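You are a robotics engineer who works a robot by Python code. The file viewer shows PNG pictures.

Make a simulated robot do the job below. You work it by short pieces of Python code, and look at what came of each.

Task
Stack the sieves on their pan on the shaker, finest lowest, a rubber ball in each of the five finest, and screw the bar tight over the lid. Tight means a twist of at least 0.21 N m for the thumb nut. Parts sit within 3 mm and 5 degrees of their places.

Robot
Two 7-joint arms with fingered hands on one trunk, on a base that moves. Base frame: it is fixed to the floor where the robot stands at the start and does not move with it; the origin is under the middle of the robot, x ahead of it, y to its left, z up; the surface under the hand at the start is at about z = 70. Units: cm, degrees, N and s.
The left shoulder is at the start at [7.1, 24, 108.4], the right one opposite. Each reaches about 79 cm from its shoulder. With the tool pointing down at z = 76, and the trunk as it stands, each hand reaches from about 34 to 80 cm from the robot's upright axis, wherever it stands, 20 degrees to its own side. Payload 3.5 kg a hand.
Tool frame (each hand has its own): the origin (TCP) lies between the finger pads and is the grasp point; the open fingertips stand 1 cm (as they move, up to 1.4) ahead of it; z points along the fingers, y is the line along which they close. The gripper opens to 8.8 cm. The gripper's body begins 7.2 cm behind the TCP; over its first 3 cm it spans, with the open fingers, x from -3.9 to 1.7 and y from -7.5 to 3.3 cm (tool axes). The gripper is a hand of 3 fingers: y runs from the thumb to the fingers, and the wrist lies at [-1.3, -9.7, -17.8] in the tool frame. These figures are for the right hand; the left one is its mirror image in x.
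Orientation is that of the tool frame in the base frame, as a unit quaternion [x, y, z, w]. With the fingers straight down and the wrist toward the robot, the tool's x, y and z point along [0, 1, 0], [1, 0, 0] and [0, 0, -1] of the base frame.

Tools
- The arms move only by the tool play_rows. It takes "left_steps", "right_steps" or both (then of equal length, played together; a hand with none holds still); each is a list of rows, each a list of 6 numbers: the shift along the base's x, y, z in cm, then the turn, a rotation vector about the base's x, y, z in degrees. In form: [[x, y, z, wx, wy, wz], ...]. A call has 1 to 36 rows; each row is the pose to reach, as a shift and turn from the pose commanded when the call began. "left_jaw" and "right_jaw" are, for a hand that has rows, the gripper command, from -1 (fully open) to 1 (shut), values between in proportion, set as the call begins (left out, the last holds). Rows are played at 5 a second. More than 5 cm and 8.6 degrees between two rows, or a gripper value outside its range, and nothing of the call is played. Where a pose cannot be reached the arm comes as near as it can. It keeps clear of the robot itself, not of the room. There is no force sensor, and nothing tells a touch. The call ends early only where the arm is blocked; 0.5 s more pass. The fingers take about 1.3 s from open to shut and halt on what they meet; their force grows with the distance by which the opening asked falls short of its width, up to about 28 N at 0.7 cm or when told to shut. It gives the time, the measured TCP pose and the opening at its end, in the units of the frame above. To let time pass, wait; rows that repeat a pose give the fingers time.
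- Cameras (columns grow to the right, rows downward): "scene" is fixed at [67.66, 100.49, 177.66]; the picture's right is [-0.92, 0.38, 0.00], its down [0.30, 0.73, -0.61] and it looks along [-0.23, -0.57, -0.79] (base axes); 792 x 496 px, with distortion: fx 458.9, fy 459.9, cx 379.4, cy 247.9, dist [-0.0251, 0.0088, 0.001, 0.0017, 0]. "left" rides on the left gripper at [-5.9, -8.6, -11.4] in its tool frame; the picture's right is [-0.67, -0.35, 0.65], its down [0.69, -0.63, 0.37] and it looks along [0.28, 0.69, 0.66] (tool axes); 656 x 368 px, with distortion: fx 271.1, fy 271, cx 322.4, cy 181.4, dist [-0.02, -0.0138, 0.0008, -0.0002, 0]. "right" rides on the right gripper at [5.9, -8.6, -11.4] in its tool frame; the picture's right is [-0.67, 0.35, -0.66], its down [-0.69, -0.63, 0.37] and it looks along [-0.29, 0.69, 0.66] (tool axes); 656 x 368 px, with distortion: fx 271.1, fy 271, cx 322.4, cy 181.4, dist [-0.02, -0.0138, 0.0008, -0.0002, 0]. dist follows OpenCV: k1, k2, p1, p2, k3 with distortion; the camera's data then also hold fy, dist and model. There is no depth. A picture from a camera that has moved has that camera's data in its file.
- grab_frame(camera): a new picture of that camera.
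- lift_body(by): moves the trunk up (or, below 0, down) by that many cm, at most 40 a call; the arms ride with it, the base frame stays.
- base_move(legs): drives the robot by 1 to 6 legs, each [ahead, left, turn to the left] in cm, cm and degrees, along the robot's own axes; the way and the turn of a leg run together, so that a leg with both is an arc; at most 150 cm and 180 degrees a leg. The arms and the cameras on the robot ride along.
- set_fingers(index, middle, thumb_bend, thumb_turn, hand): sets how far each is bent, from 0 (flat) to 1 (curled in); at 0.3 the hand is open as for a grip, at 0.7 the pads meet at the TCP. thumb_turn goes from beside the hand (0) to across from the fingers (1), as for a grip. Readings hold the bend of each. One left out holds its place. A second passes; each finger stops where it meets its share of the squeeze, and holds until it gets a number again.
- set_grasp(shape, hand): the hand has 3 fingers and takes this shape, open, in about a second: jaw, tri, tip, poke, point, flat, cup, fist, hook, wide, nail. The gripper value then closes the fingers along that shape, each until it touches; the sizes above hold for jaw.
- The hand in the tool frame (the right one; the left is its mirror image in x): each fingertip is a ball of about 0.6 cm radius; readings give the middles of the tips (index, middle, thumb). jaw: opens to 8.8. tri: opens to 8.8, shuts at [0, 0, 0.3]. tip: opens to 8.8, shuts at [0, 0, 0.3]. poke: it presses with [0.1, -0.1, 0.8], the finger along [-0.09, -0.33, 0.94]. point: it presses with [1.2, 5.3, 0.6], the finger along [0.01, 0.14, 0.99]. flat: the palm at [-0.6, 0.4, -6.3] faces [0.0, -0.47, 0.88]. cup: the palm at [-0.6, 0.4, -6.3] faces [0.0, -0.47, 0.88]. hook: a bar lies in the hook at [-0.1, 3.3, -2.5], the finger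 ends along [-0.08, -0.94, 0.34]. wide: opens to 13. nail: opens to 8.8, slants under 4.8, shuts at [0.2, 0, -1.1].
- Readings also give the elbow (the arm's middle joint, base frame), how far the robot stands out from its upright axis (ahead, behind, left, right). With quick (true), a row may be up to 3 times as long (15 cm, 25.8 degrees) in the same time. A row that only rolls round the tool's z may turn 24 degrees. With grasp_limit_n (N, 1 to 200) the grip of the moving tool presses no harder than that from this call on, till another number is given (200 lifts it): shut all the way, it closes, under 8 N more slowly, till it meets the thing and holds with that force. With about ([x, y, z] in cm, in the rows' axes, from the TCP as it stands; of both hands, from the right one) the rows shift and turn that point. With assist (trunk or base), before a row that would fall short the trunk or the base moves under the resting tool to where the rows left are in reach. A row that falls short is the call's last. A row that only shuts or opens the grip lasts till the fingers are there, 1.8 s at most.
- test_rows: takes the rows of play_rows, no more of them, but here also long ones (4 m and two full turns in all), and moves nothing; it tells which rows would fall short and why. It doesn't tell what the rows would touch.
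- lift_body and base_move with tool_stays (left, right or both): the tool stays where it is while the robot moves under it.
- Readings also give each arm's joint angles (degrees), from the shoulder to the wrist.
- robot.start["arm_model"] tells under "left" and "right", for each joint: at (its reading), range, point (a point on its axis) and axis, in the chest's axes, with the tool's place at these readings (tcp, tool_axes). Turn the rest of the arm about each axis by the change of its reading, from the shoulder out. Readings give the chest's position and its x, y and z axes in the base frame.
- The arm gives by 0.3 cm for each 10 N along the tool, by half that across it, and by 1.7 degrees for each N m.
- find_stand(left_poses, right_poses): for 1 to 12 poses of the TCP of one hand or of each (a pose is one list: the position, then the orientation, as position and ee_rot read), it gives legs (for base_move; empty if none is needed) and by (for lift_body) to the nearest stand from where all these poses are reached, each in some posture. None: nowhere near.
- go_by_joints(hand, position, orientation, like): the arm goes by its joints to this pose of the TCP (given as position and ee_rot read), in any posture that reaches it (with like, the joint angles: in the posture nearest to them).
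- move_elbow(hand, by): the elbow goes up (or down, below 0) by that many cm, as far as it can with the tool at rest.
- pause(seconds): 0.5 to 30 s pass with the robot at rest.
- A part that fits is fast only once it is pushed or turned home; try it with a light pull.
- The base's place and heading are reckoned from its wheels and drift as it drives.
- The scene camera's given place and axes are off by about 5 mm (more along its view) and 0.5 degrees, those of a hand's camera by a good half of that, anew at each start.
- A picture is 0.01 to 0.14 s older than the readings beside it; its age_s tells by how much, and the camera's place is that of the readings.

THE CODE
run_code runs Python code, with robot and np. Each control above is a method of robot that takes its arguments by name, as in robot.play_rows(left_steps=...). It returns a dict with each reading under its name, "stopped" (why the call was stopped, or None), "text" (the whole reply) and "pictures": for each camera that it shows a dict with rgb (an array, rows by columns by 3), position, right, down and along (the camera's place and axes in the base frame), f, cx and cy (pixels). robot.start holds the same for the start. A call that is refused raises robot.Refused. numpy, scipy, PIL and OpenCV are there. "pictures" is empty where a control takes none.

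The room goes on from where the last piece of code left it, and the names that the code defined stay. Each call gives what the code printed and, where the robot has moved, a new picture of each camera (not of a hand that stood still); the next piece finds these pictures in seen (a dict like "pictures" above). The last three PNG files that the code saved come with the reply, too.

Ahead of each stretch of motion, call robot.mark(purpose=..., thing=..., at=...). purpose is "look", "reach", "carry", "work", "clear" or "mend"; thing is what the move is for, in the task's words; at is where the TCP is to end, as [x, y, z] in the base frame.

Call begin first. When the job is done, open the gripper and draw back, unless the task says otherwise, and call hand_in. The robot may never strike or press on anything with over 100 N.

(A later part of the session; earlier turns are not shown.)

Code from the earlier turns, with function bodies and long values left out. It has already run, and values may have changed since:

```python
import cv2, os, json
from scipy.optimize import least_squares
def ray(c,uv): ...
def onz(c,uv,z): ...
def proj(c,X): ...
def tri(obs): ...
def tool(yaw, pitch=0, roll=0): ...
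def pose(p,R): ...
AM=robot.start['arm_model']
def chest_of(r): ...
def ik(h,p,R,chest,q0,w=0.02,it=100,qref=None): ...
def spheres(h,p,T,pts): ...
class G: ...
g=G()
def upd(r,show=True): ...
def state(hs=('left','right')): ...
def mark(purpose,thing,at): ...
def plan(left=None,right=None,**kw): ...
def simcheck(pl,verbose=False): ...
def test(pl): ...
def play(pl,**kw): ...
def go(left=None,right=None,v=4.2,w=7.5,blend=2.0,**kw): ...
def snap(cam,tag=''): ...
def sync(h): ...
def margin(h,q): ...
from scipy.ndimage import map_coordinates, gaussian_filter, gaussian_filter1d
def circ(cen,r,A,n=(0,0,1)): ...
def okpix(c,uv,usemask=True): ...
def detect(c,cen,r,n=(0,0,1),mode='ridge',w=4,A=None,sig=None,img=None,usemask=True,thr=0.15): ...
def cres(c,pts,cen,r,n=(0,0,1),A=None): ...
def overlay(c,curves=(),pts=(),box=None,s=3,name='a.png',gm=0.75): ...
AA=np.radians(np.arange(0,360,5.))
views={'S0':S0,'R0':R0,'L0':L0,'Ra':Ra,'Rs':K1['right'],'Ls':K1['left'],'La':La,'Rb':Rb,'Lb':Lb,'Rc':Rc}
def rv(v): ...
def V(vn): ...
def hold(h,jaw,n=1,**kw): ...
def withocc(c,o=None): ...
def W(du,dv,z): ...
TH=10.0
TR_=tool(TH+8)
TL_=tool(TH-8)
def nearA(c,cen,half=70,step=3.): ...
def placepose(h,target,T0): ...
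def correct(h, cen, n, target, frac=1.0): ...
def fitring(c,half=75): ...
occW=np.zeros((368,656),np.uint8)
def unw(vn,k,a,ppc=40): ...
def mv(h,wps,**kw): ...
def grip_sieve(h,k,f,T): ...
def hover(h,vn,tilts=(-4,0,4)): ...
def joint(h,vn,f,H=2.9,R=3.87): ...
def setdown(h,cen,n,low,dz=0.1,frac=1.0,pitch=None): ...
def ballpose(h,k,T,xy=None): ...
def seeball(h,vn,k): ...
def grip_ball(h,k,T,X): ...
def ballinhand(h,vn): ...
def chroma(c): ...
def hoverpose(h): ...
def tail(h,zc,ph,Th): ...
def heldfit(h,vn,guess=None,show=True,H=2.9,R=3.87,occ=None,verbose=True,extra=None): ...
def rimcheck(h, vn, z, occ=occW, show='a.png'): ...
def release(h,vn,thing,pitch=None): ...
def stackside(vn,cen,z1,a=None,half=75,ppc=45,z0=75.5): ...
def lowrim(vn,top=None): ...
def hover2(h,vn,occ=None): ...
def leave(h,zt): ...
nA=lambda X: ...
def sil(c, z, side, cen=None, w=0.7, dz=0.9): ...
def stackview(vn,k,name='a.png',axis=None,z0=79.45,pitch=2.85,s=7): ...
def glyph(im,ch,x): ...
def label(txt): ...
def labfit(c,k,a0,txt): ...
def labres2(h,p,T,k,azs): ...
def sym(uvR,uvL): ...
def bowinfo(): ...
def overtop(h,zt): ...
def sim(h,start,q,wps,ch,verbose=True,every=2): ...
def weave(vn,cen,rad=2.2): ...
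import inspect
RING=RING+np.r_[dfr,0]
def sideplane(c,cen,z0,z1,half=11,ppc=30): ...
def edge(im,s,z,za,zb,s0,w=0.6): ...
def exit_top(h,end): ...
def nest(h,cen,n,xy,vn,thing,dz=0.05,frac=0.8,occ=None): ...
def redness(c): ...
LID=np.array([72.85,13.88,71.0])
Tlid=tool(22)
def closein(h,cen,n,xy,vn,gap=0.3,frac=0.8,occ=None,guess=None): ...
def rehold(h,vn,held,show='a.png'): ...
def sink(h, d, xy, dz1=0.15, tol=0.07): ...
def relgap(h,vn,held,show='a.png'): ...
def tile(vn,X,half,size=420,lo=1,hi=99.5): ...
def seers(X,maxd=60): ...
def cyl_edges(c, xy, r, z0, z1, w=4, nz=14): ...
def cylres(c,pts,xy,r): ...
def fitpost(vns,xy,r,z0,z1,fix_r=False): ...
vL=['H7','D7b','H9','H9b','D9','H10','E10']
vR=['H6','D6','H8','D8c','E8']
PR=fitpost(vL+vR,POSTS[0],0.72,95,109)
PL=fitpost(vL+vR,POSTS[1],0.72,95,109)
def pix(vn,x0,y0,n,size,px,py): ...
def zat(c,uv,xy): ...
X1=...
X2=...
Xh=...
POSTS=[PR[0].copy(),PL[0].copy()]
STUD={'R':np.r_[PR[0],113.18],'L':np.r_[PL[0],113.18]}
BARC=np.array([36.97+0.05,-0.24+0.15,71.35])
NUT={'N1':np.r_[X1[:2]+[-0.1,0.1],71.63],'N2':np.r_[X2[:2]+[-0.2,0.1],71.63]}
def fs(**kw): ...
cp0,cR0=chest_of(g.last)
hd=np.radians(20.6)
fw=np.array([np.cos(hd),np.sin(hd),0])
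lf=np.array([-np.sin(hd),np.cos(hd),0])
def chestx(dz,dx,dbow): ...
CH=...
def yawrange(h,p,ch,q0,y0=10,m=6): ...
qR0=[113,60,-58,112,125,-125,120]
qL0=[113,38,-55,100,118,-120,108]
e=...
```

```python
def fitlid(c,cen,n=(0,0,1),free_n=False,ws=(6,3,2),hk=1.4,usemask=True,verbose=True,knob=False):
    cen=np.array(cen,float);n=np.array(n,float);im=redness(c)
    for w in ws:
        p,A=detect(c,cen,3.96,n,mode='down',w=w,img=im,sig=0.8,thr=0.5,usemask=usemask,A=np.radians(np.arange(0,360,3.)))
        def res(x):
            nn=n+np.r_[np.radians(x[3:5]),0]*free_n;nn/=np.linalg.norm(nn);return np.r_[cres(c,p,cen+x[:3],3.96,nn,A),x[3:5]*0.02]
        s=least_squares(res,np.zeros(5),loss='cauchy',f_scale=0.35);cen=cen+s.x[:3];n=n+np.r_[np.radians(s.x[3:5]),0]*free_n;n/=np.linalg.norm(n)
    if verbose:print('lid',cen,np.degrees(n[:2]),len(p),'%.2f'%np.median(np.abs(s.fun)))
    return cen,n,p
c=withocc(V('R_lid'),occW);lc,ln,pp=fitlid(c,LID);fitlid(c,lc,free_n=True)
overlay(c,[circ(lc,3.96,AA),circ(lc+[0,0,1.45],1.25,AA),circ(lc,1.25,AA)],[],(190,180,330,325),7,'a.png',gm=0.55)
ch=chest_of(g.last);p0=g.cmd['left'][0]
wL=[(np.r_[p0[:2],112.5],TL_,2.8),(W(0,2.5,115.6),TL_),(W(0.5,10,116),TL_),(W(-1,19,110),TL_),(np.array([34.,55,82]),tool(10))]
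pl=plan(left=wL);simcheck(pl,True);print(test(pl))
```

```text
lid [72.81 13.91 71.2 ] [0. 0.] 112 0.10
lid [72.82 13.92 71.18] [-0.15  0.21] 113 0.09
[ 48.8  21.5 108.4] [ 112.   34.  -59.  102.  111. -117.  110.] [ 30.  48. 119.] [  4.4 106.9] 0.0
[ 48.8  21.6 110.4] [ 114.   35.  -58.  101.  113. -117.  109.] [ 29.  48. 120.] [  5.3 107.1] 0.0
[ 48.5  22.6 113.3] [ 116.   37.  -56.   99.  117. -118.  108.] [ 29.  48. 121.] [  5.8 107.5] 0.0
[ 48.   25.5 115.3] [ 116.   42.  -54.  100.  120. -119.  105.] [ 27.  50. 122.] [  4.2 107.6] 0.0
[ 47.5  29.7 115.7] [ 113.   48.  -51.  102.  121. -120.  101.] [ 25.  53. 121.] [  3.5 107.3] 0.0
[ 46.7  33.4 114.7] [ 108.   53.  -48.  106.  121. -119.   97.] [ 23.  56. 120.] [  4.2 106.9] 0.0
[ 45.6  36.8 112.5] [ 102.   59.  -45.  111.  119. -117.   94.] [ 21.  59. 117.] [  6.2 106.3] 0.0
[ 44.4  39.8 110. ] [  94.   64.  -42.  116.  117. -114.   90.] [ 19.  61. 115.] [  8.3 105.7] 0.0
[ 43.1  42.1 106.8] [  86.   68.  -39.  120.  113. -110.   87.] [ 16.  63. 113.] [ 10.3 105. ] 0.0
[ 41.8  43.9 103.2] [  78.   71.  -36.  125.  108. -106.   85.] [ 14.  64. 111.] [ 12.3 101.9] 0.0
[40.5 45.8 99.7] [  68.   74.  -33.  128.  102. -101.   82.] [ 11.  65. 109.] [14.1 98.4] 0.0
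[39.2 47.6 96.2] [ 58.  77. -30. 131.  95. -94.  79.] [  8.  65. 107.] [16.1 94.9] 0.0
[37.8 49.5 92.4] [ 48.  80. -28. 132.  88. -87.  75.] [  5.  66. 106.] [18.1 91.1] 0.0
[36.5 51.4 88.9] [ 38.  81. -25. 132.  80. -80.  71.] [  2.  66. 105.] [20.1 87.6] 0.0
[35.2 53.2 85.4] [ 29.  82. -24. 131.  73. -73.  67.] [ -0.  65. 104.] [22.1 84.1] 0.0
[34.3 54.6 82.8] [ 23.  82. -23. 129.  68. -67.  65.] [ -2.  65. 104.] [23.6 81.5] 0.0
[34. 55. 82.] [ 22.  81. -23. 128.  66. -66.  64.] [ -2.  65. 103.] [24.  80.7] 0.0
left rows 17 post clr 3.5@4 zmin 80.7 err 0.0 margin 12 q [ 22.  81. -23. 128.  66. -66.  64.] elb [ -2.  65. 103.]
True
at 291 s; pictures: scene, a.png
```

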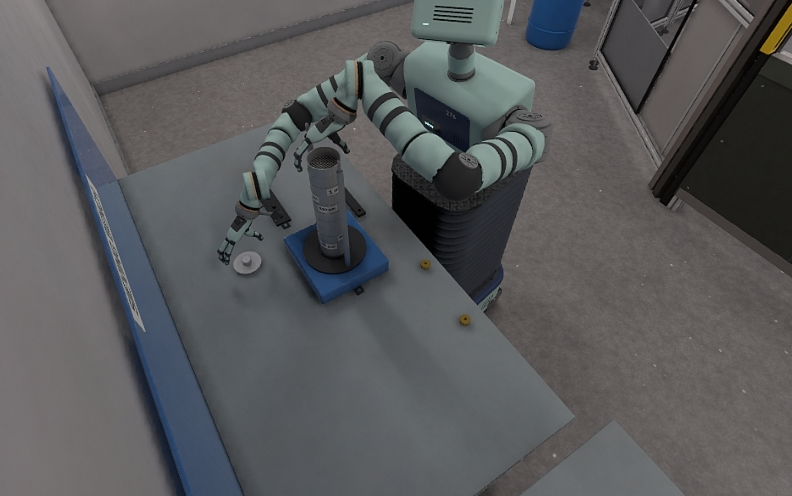

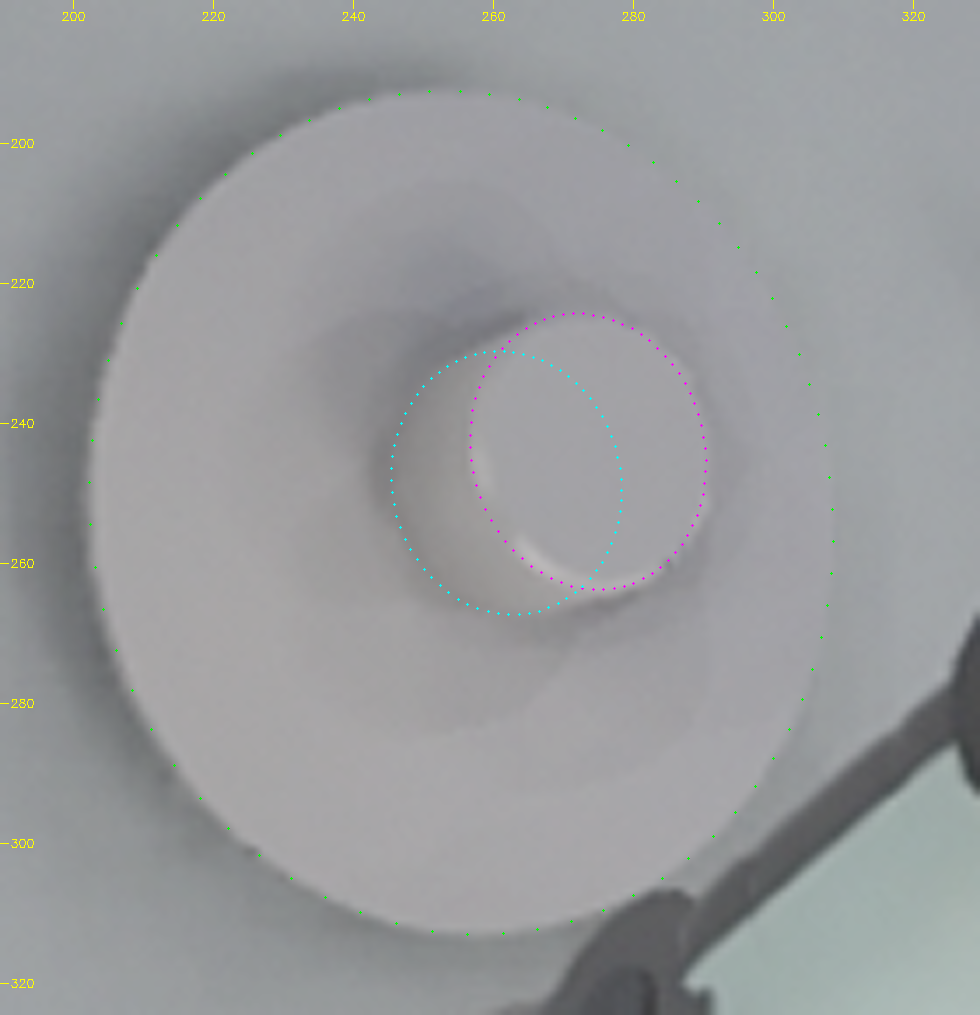

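```python
mark('clear','4 mm sieve',wL[-1][0]);play(pl)
views['Lw']=snap('left','Lw')
pl_=np.r_[lc[:2],72.25]-Tlid@np.array([-0.1,0,0]);mark('reach','lid',pl_)
go(right=[(pl_+[0,0,1.5],Tlid,0.9),(pl_,Tlid,0.6)],blend=1,right_jaw=0.25);state(['right'])
r=hold('right',1,grasp_limit_n=10);views['G_lid']=snap('right','G_lid')
```

```text
right [72.86 14.09 72.14] w 4.87 q [ 59.  39. -48.  69.  54. -64.  58.] elb [ 45. -13.  95.]  err [ 0.09  0.08 -0.11] [-0.41  0.    0.59]
t 297.1 chest [5.88, 11.77, 109.49] base [2.42, 9.93, 20.6]
right w 1.8 [[0.51, 1.29, 0.38], [-0.9, 1.54, 0.28], [-0.01, -1.77, 0.29]] [0.63, 0.62, 0.6, 1.0] t 299.0
at 299 s; pictures: scene, right, left
```

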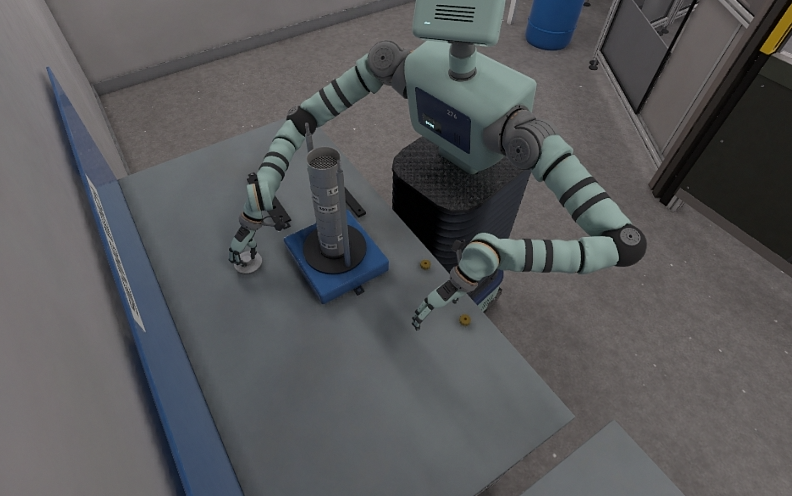

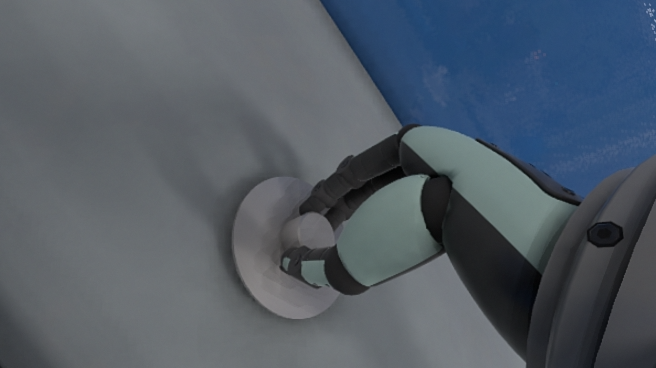

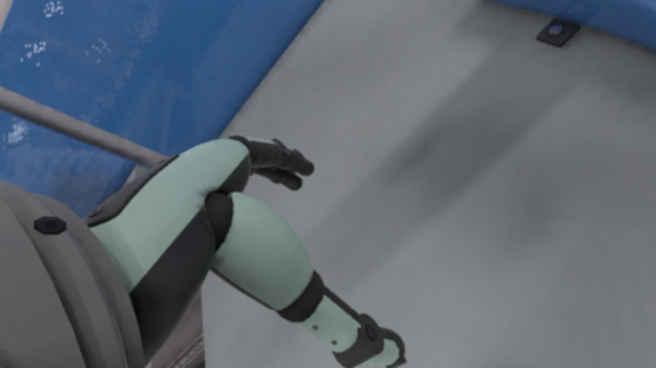

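```python
mark('carry','lid',np.r_[RING[:2],110.1])
mv('right',[(pl_+[0,0,3],None,2.0),(W(19,-16,83),TR_)])
r=upd(robot.lift_body(by=12,tool_stays='left'));print(r['stopped'])
for h in ('left','right'):g.cmd[h]=(sync(h)[0],g.cmd[h][1])
state();bowinfo()
views['Rw7']=snap('right','Rw7')
def heldlid(vn,guess=(-0.1,-0.2,1.15),show='a.png'):
    c=withocc(V(vn),occLid);p,T=c['tp'];cen,n,pp=fitlid(c,p+T@np.array(guess),T@np.array([0,0,-1.]),free_n=True,ws=(8,5,3,2))
    g.held['right']=(T.T@(cen-p),T.T@n);print('tool',g.held['right'][0],np.degrees(g.held['right'][1][:2]))
    if show:overlay(c,[circ(cen,3.96,AA,n),circ(cen+1.5*n,1.25,AA,n)],[pp],(200,155,380,335),6,show,gm=0.55)
    return cen,n
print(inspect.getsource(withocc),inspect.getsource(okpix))
occLid=np.zeros((368,656),np.uint8)
cv2.fillPoly(occLid,[np.array([[296,205],[320,178],[350,150],[400,120],[656,120],[656,368],[440,368],[440,260],[360,298],[335,296],[300,288],[277,270],[280,250],[300,243],[335,243],[330,215]])],1)
cen,n=heldlid('G_lid',show=None);cen,n=heldlid('Rw7')
```

```text
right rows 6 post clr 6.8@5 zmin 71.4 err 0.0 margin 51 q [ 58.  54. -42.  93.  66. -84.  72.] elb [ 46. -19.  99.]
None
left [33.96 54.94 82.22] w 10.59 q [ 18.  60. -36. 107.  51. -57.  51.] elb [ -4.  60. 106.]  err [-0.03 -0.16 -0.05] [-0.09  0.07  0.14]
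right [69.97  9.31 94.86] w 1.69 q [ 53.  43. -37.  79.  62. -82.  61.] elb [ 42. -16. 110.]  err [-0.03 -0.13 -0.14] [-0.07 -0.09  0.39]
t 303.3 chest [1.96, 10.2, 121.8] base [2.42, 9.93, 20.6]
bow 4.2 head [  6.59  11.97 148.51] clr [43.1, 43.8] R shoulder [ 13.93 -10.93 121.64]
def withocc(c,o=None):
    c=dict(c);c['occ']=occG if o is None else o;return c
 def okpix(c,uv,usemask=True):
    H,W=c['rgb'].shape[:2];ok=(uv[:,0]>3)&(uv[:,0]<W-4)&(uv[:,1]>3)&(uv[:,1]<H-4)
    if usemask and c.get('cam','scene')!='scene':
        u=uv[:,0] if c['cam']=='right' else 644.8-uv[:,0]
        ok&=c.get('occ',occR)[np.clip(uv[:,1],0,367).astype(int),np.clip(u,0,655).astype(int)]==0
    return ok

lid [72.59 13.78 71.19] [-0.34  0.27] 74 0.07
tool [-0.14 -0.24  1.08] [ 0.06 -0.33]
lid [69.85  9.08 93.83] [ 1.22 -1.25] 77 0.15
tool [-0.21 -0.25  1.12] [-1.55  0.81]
at 303 s; pictures: scene, right, a.png
```

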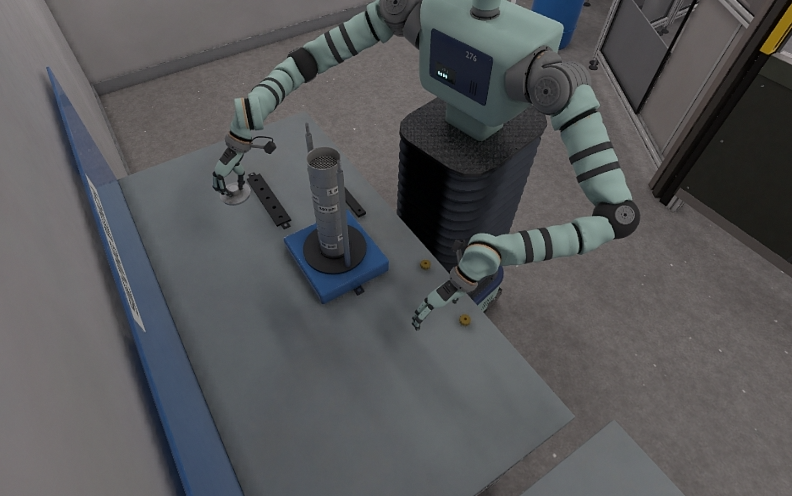

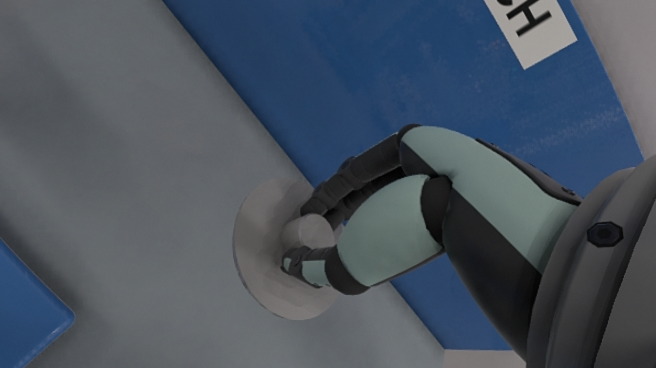

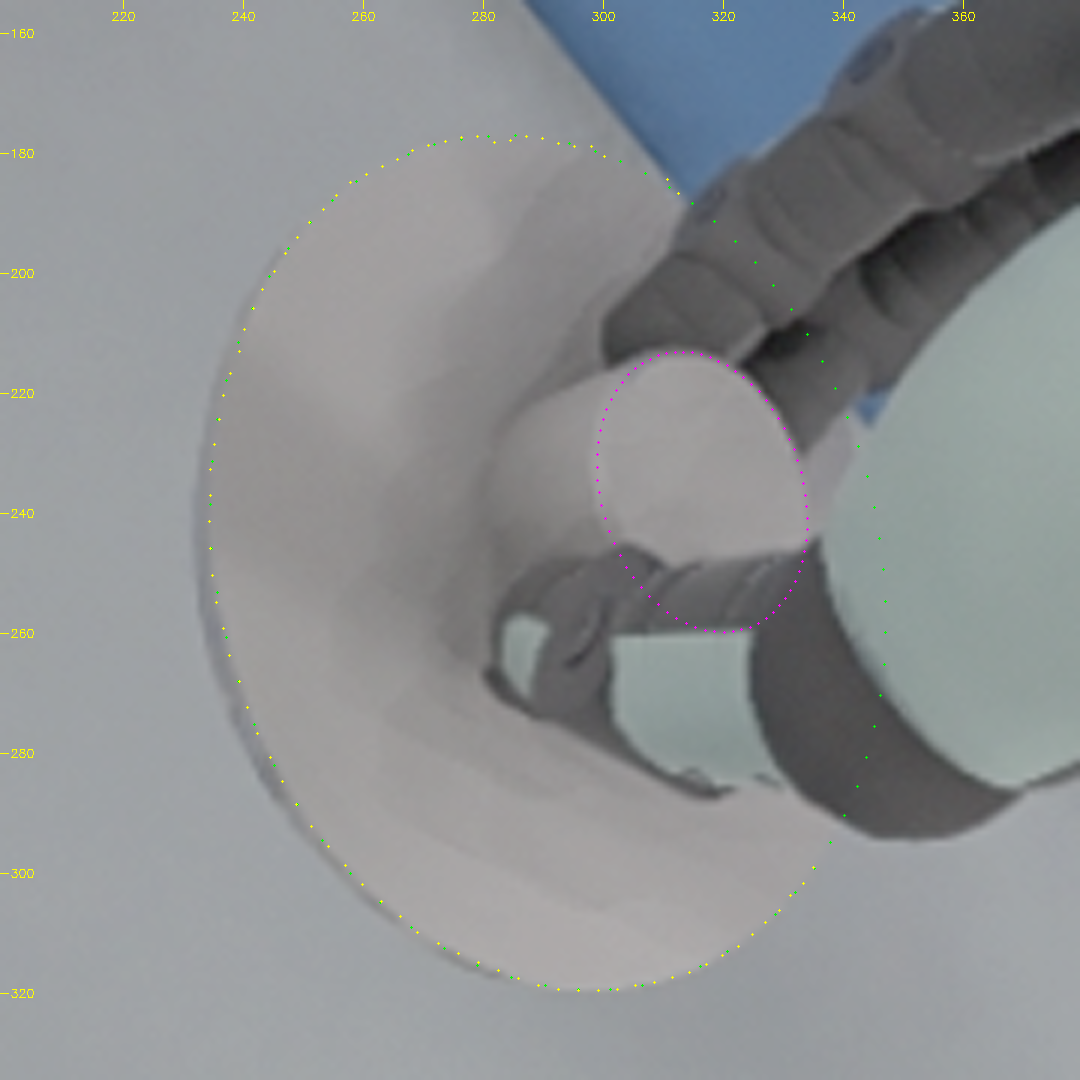

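```python
def clear(h,p,T,pts):
    S=spheres(h,p,T,pts);d=[]
    for P_ in POSTS:
        d.append(np.min(np.sqrt(((S[:,:2]-P_)**2).sum(1)+np.maximum(S[:,2]-113.2,0)**2)-S[:,3]-0.8))
    S2=S[4:];rr=np.maximum(np.linalg.norm(S2[:,:2]-RING[:2],axis=1)-4,0);d.append(np.min(np.hypot(rr,np.maximum(S2[:,2]-108.6,0))-S2[:,3]))
    return min(d),np.min(S[:,2]-S[:,3])
g.top=np.array([48.55,21.62,108.53])
ph,Th=placepose('right',g.top+[0,0,2.1],TR_)
wR=[(W(15,-11,106),TR_),(W(8,-3,113),Th),(ph+[0.5,0,1.6],Th,3),(ph,Th,1.5)]
pl=plan(right=wR);simcheck(pl,True);print(test(pl))
```

```text
[69.6  9.8 95.9] [ 54.  42. -37.  80.  63. -84.  63.] [ 42. -16. 110.] [ 6.4 94.6] 0.0
[68.5 10.8 98.5] [ 55.  43. -36.  84.  66. -90.  67.] [ 43. -16. 111.] [ 5.1 97.2] 0.0
[ 66.9  12.2 102.2] [ 58.  43. -36.  88.  70. -98.  73.] [ 43. -15. 112.] [  3.6 100.9] 0.0
[ 65.2  13.7 105.4] [  62.   43.  -36.   91.   74. -106.   79.] [ 44. -15. 113.] [  3.5 104.1] 0.0
[ 62.8  15.6 108.1] [  65.   42.  -37.   95.   79. -113.   87.] [ 45. -13. 115.] [  4.9 106.8] 0.0
[ 60.   17.8 110.4] [  69.   40.  -38.   98.   84. -121.   96.] [ 45. -12. 116.] [  3.5 109.1] 0.0
[ 57.3  19.7 112.3] [  73.   38.  -41.  100.   90. -128.  105.] [ 46. -10. 118.] [  2.8 111.1] 0.0
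[ 54.4  20.8 113.1] [  76.   38.  -44.  104.   95. -132.  114.] [ 46.  -9. 119.] [  3.  111.9] 0.0
[ 51.6  21.4 113.2] [  78.   38.  -47.  108.  100. -136.  122.] [ 46.  -9. 120.] [  4.4 112. ] 0.0
[ 49.5  21.8 112.8] [  80.   38.  -49.  111.  102. -137.  128.] [ 46.  -8. 120.] [  5.9 111.6] 0.0
[ 48.8  21.9 112.1] [  80.   38.  -50.  113.  102. -137.  130.] [ 46.  -8. 120.] [  6.2 110.8] 0.0
[ 48.7  21.9 111.7] [  79.   38.  -51.  113.  102. -137.  130.] [ 46.  -8. 120.] [  6.  110.5] 0.0
right rows 12 post clr 2.8@6 zmin 94.6 err 0.0 margin 27 q [  79.   38.  -51.  113.  102. -137.  130.] elb [ 46.  -8. 120.]
True
at 303 s; pictures: scene
```

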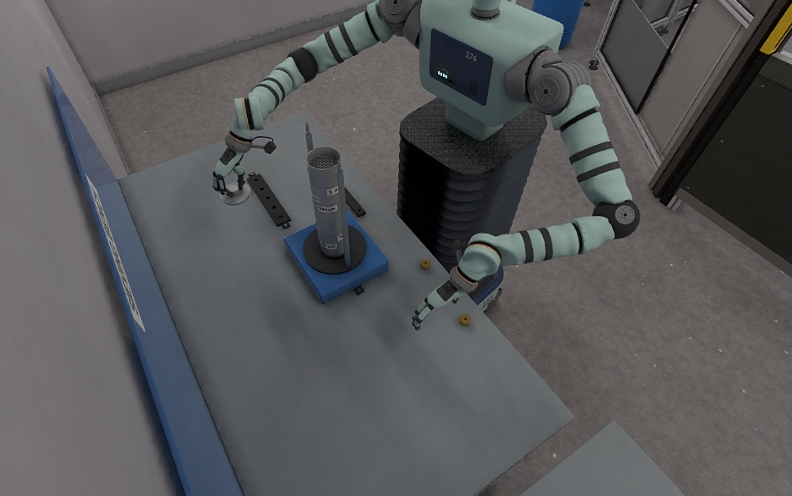

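```python
play(pl);state(['right']);views['H11']=snap('right','H11')
cen,n=heldlid('H11',guess=g.held['right'][0]);low=lowrim('H11');print(fitring(withocc(V('H11'))));print(cen-1.1*n-low)
```

```text
right [ 48.74  22.11 111.86] w 1.55 q [  80.   39.  -52.  113.  102. -135.  130.] elb [ 46.  -8. 121.]  err [0.04 0.18 0.11] [-0.39  0.01  0.23]
t 305.9 chest [1.93, 10.25, 121.83] base [2.42, 9.93, 20.6]
lid [ 48.53  21.68 110.63] [-2.89 -0.37] 78 0.29
tool [-0.17 -0.3   1.21] [-1.28 -2.15]
H11 below [ 48.6   21.6  108.53] shift [ 0.05 -0.02] 32 33
(array([48.55, 21.87, 76.39]), array([4.42, 3.8 ]), 70, 0, np.float64(0.11524887729423317))
[-0.02  0.08  1.  ]
at 306 s; pictures: scene, right, a.png
```

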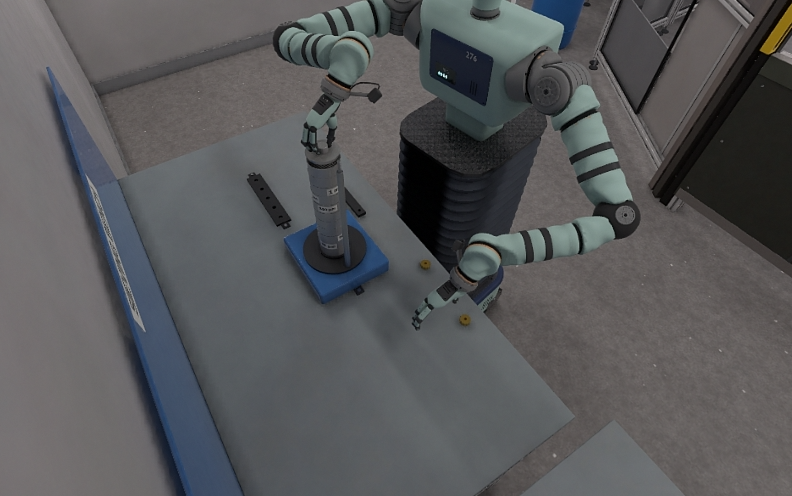

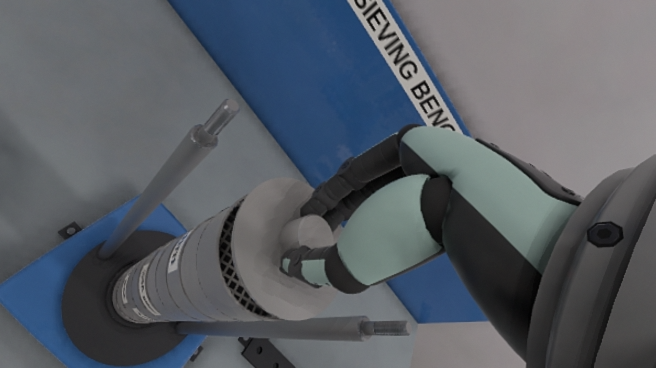

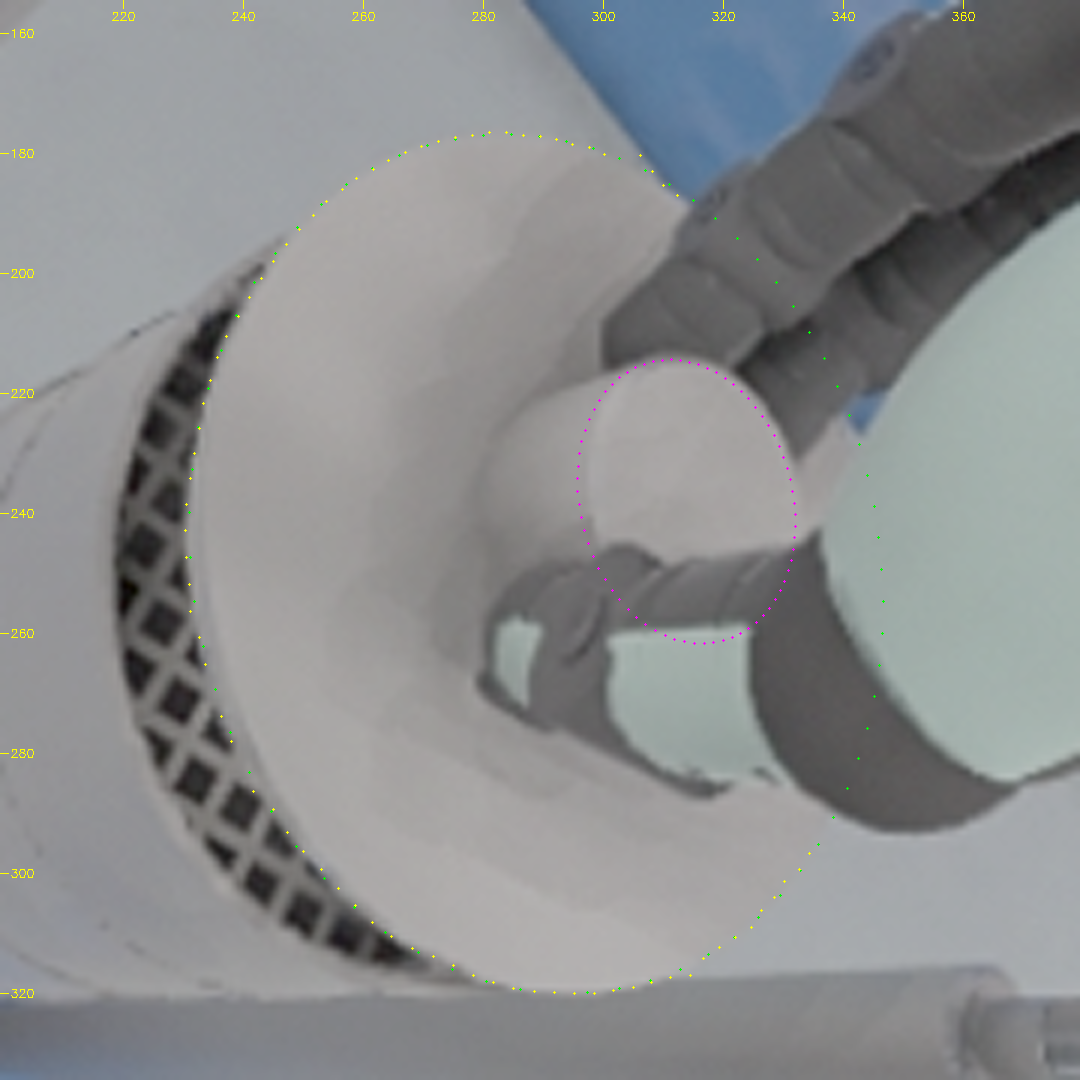

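```python
def lidfit2(vn,t=0.3,show='a.png'):
    c=withocc(V(vn),occLid);p,T=c['tp'];cen=p+T@np.array([-0.2,-0.27,1.15]);n=T@np.array([-0.02,0,-1.]);im=redness(c)
    for w in (4,2.5,1.5):
        An=nearA(c,cen,55,3.);Af=nearA(c,cen,110,3.)+np.pi
        pn,An=detect(c,cen-t*n,3.96,n,mode='down',w=w,A=An,sig=0.6,thr=1.0);pf,Af=detect(c,cen,3.96,n,mode='down',w=w,img=im,A=Af,sig=0.8,thr=0.5)
        pk,Ak=detect(c,cen+1.5*n,1.25,n,mode='down',w=min(w,2),A=nearA(c,cen,50,6.)+np.pi,sig=0.6,thr=2,usemask=False)
        def res(x):
            nn=n+np.r_[np.radians(x[3:5]),0];nn/=np.linalg.norm(nn);cc=cen+x[:3]
            return np.r_[cres(c,pn,cc-t*nn,3.96,nn,An),cres(c,pf,cc,3.96,nn,Af),0.5*cres(c,pk,cc+1.5*nn,1.25,nn,Ak) if len(pk) else [],x[3:5]*0.02]
        s=least_squares(res,np.zeros(5),loss='cauchy',f_scale=0.35);cen=cen+s.x[:3];n=n+np.r_[np.radians(s.x[3:5]),0];n/=np.linalg.norm(n)
    g.held['right']=(T.T@(cen-p),T.T@n);print(vn,t,'lid',cen,np.degrees(n[:2]),'tool',g.held['right'][0],np.degrees(g.held['right'][1][:2]),len(pn),len(pf),len(pk),'%.2f'%np.median(np.abs(s.fun)))
    if show:overlay(c,[circ(cen,3.96,AA,n),circ(cen+1.5*n,1.25,AA,n)],[pn,pf],(200,155,380,335),6,show,gm=0.55)
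    return cen,n
for t in (0.2,0.4):lidfit2('H11',t,None)
cen,n=lidfit2('H11',0.3);print(cen-1.0*n-low)
```

```text
H11 0.2 lid [ 48.55  21.67 110.66] [-1.   -0.89] tool [-0.18 -0.28  1.18] [-2.36 -0.52] 35 31 15 0.20
H11 0.4 lid [ 48.62  21.66 110.63] [ 0.34 -1.52] tool [-0.22 -0.23  1.21] [-3.38  0.56] 36 31 15 0.29
H11 0.3 lid [ 48.58  21.67 110.65] [-0.11 -1.3 ] tool [-0.2  -0.26  1.19] [-3.03  0.2 ] 35 31 15 0.19
[-0.02  0.09  1.12]
at 306 s; pictures: a.png
```

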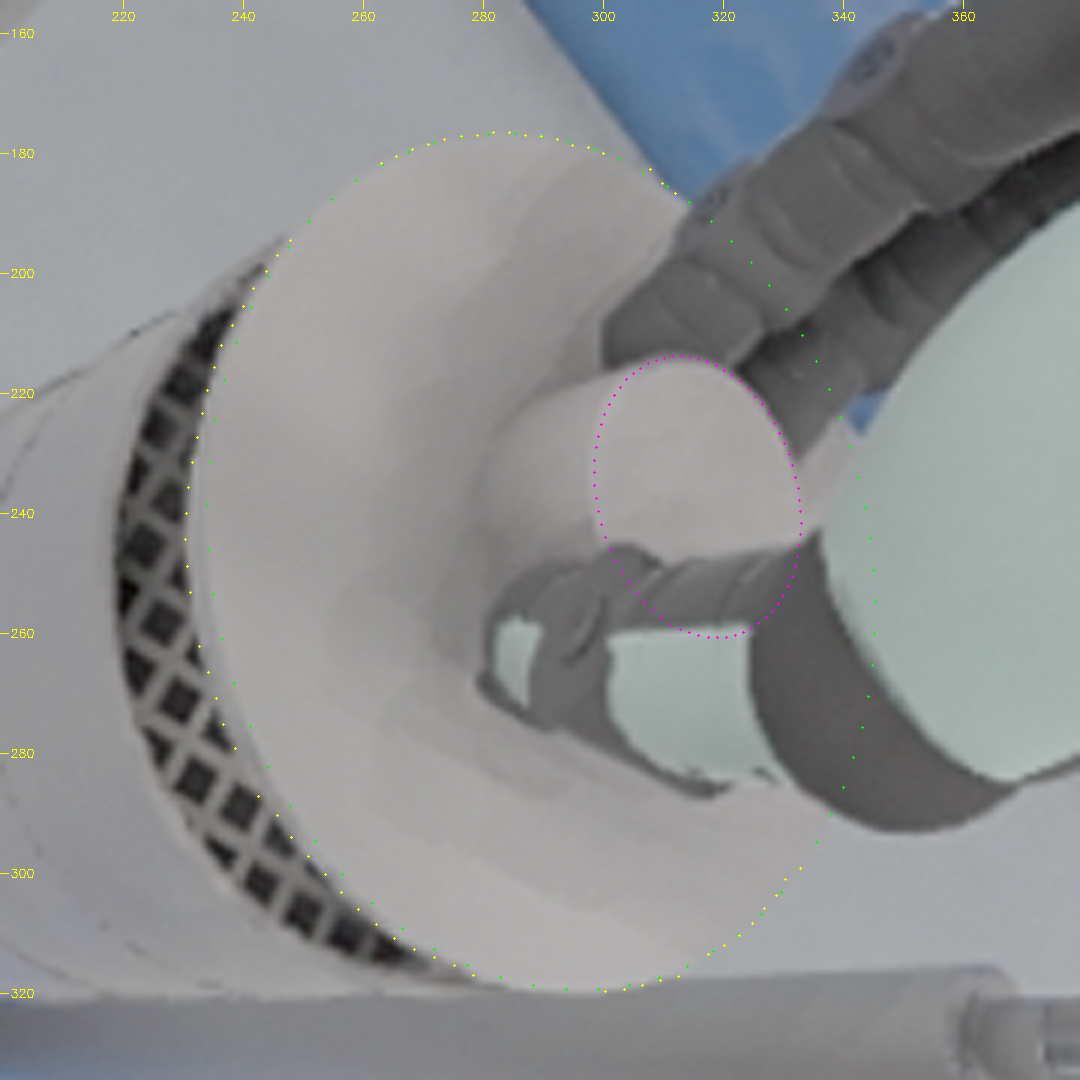

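```python
cen,n=lidfit2('H11',0.25,None)
for k in (0,1):print(fitpost(['H11'],POSTS[k],0.733,100,109.5,fix_r=True))
p,T=correct('right',cen,n,np.r_[low[:2],108.53+1.1+0.2],0.7)
go(right=[(p+[0,0,0.3],T,0.35),(p,T,0.3)],w=2.0,blend=1);state(['right'])
views['H11b']=snap('right','H11b');cen,n=lidfit2('H11b',0.25);low=lowrim('H11b');print(cen-1.0*n-low)
```

```text
H11 0.25 lid [ 48.56  21.67 110.66] [-0.48 -1.12] tool [-0.19 -0.27  1.18] [-2.75 -0.1 ] 35 31 15 0.17
(array([49.94, 14.33]), np.float64(0.733), np.float64(0.004), 28)
(array([47.24, 29.24]), np.float64(0.733), np.float64(0.001), 28)
right [ 48.77  21.89 110.92] w 1.55 q [  80.   39.  -52.  113.  101. -135.  129.] elb [ 46.  -9. 120.]  err [0.03 0.04 0.  ] [-0.22 -0.01  0.22]
t 307.2 chest [1.96, 10.31, 121.78] base [2.42, 9.93, 20.6]
H11b 0.25 lid [ 48.61  21.5  109.82] [-1.07  0.49] tool [-0.21 -0.27  1.16] [-1.49 -0.63] 37 28 14 0.21
H11b below [ 48.47  21.56 108.53] shift [-0.08 -0.06] 31 33
[ 0.16 -0.06  0.29]
at 307 s; pictures: scene, right, a.png
```

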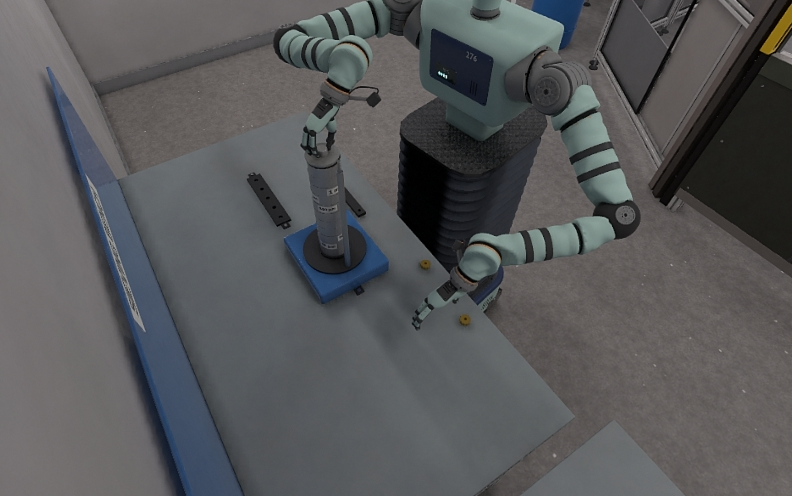

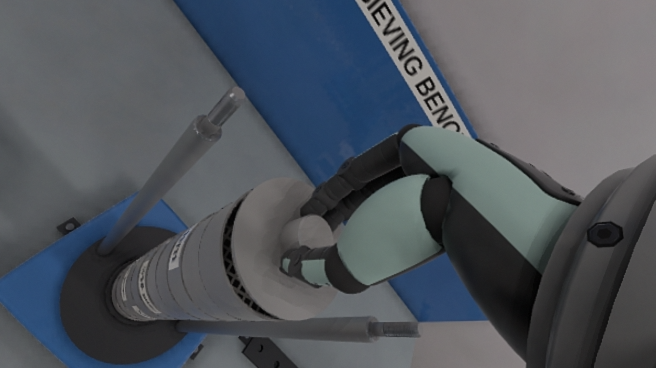

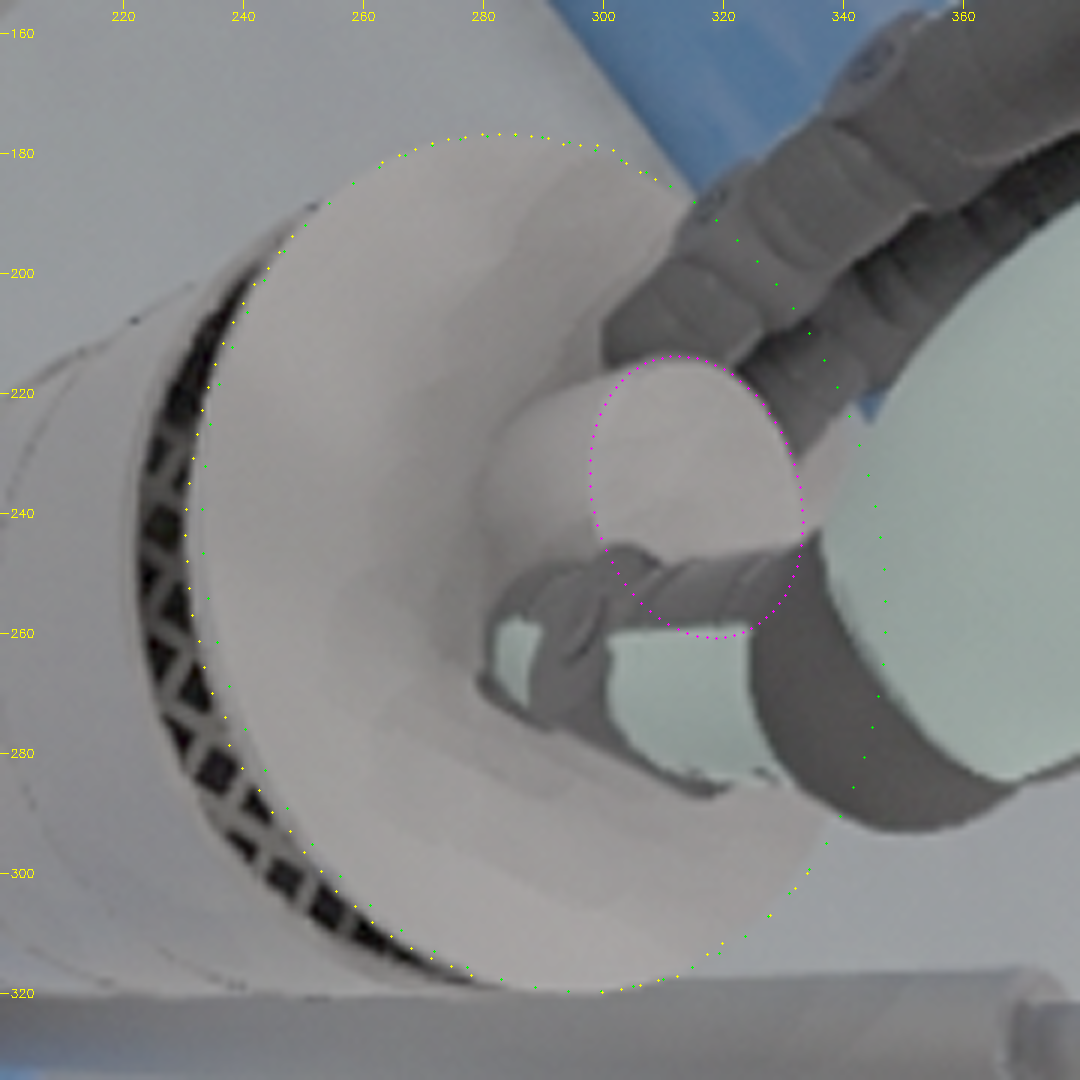

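```python
p0,T0=g.cmd['right'];go(right=[(p0+[-0.14,0.07,-0.08],T0,0.12),(p0+[-0.14,0.07,-0.75],T0,0.3)],blend=1);state(['right'])
views['D11']=snap('right','D11');cen,n=lidfit2('D11',0.25)
```

```text
right [ 48.78  21.9  110.21] w 1.55 q [  79.   39.  -53.  114.  100. -134.  129.] elb [ 46.  -9. 120.]  err [ 0.18 -0.02  0.04] [-0.2  -0.17  0.38]
t 308.5 chest [1.94, 10.34, 121.79] base [2.42, 9.93, 20.6]
D11 0.25 lid [ 48.57  21.5  109.13] [0.89 3.26] tool [-0.27 -0.28  1.13] [0.43 2.11] 37 25 14 0.12
at 309 s; pictures: scene, right, a.png
```

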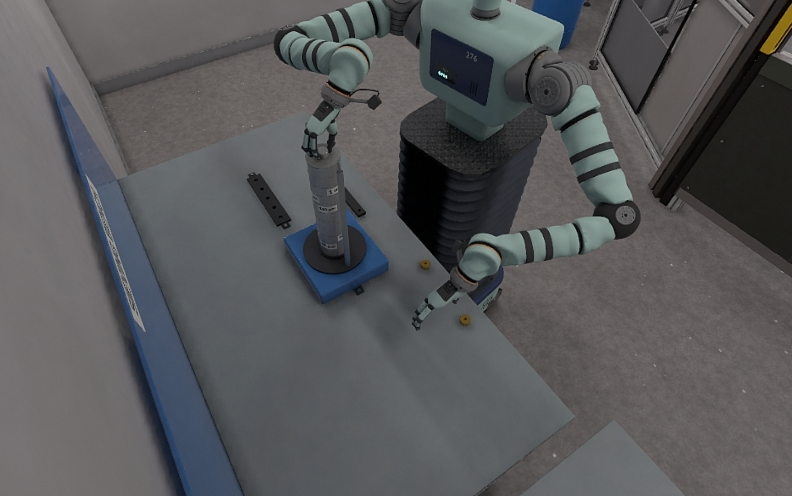

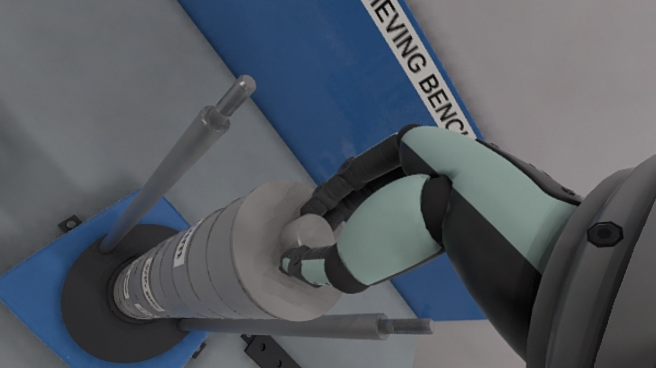

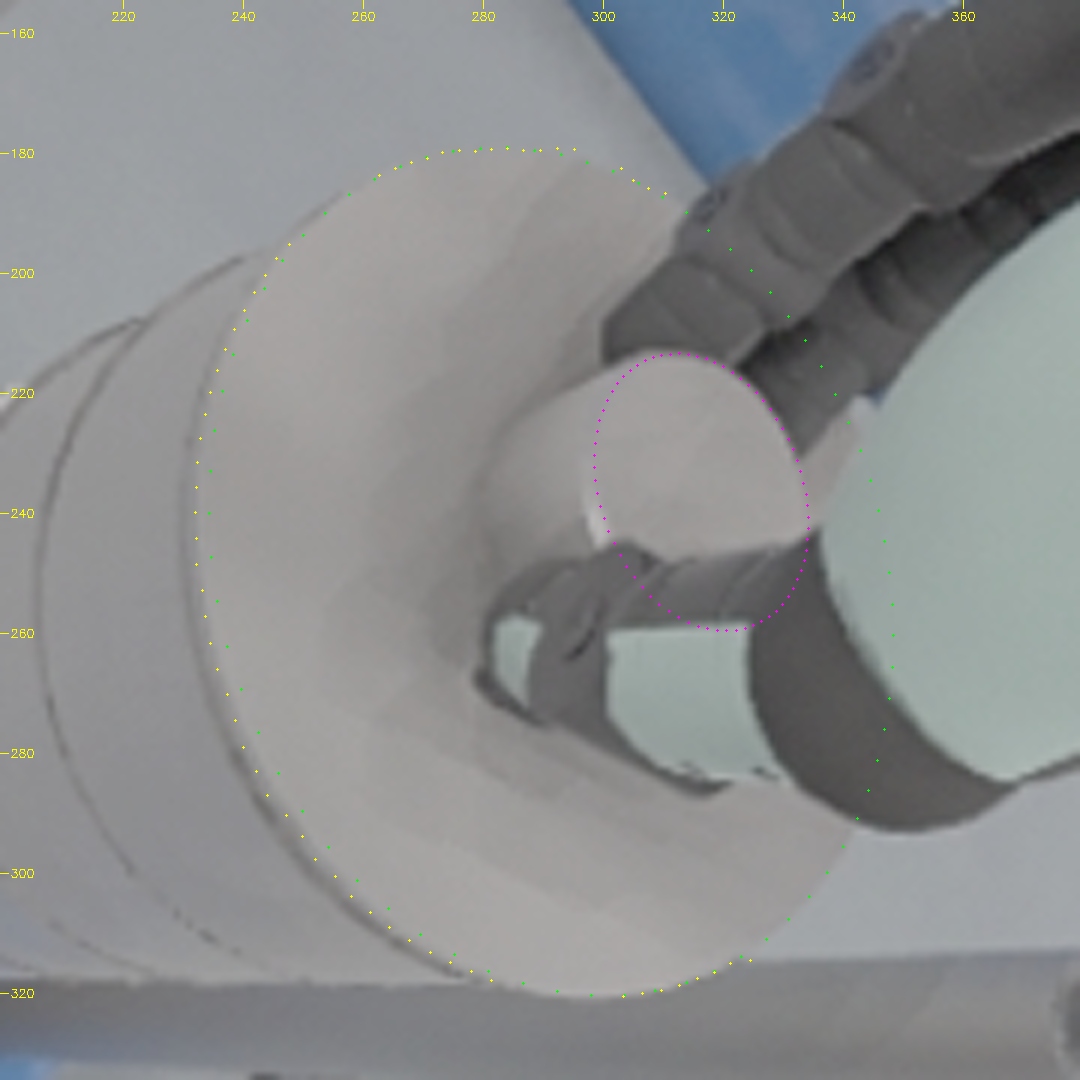

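```python
p0,T0=g.cmd['right'];mark('mend','lid',p0+[0,0.35,-0.3])
go(right=[(p0+[0,0.1,0.15],T0,0.12),(p0+[0,0.36,0.12],T0,0.12),(p0+[0,0.36,-0.3],T0,0.2)],blend=1);state(['right'])
views['D11b']=snap('right','D11b');cen,n=lidfit2('D11b',0.25)
stackview('D11b',11,'b.png',axis=np.array([48.55,21.84]),z0=79.52,pitch=2.9,s=7);print(fitring(withocc(V('D11b'))))
for k in (0,1):print(fitpost(['D11b'],POSTS[k],0.733,100,109.5,fix_r=True))
```

```text
right [ 48.54  22.23 109.94] w 1.55 q [  79.   38.  -53.  113.   99. -134.  129.] elb [ 46.  -8. 120.]  err [-0.06 -0.05  0.07] [-0.04 -0.15  0.38]
t 310.3 chest [1.93, 10.3, 121.79] base [2.42, 9.93, 20.6]
D11b 0.25 lid [ 48.47  21.9  108.74] [ 1.58 -1.2 ] tool [-0.23 -0.23  1.19] [-3.89  1.5 ] 37 27 14 0.13
(array([48.55, 21.93, 76.39]), array([4.44, 3.8 ]), 69, 0, np.float64(0.08599453826740046))
(array([49.84, 14.44]), np.float64(0.733), np.float64(0.004), 28)
(array([47.17, 29.28]), np.float64(0.733), np.float64(0.002), 28)
at 310 s; pictures: scene, right, a.png, b.png
```

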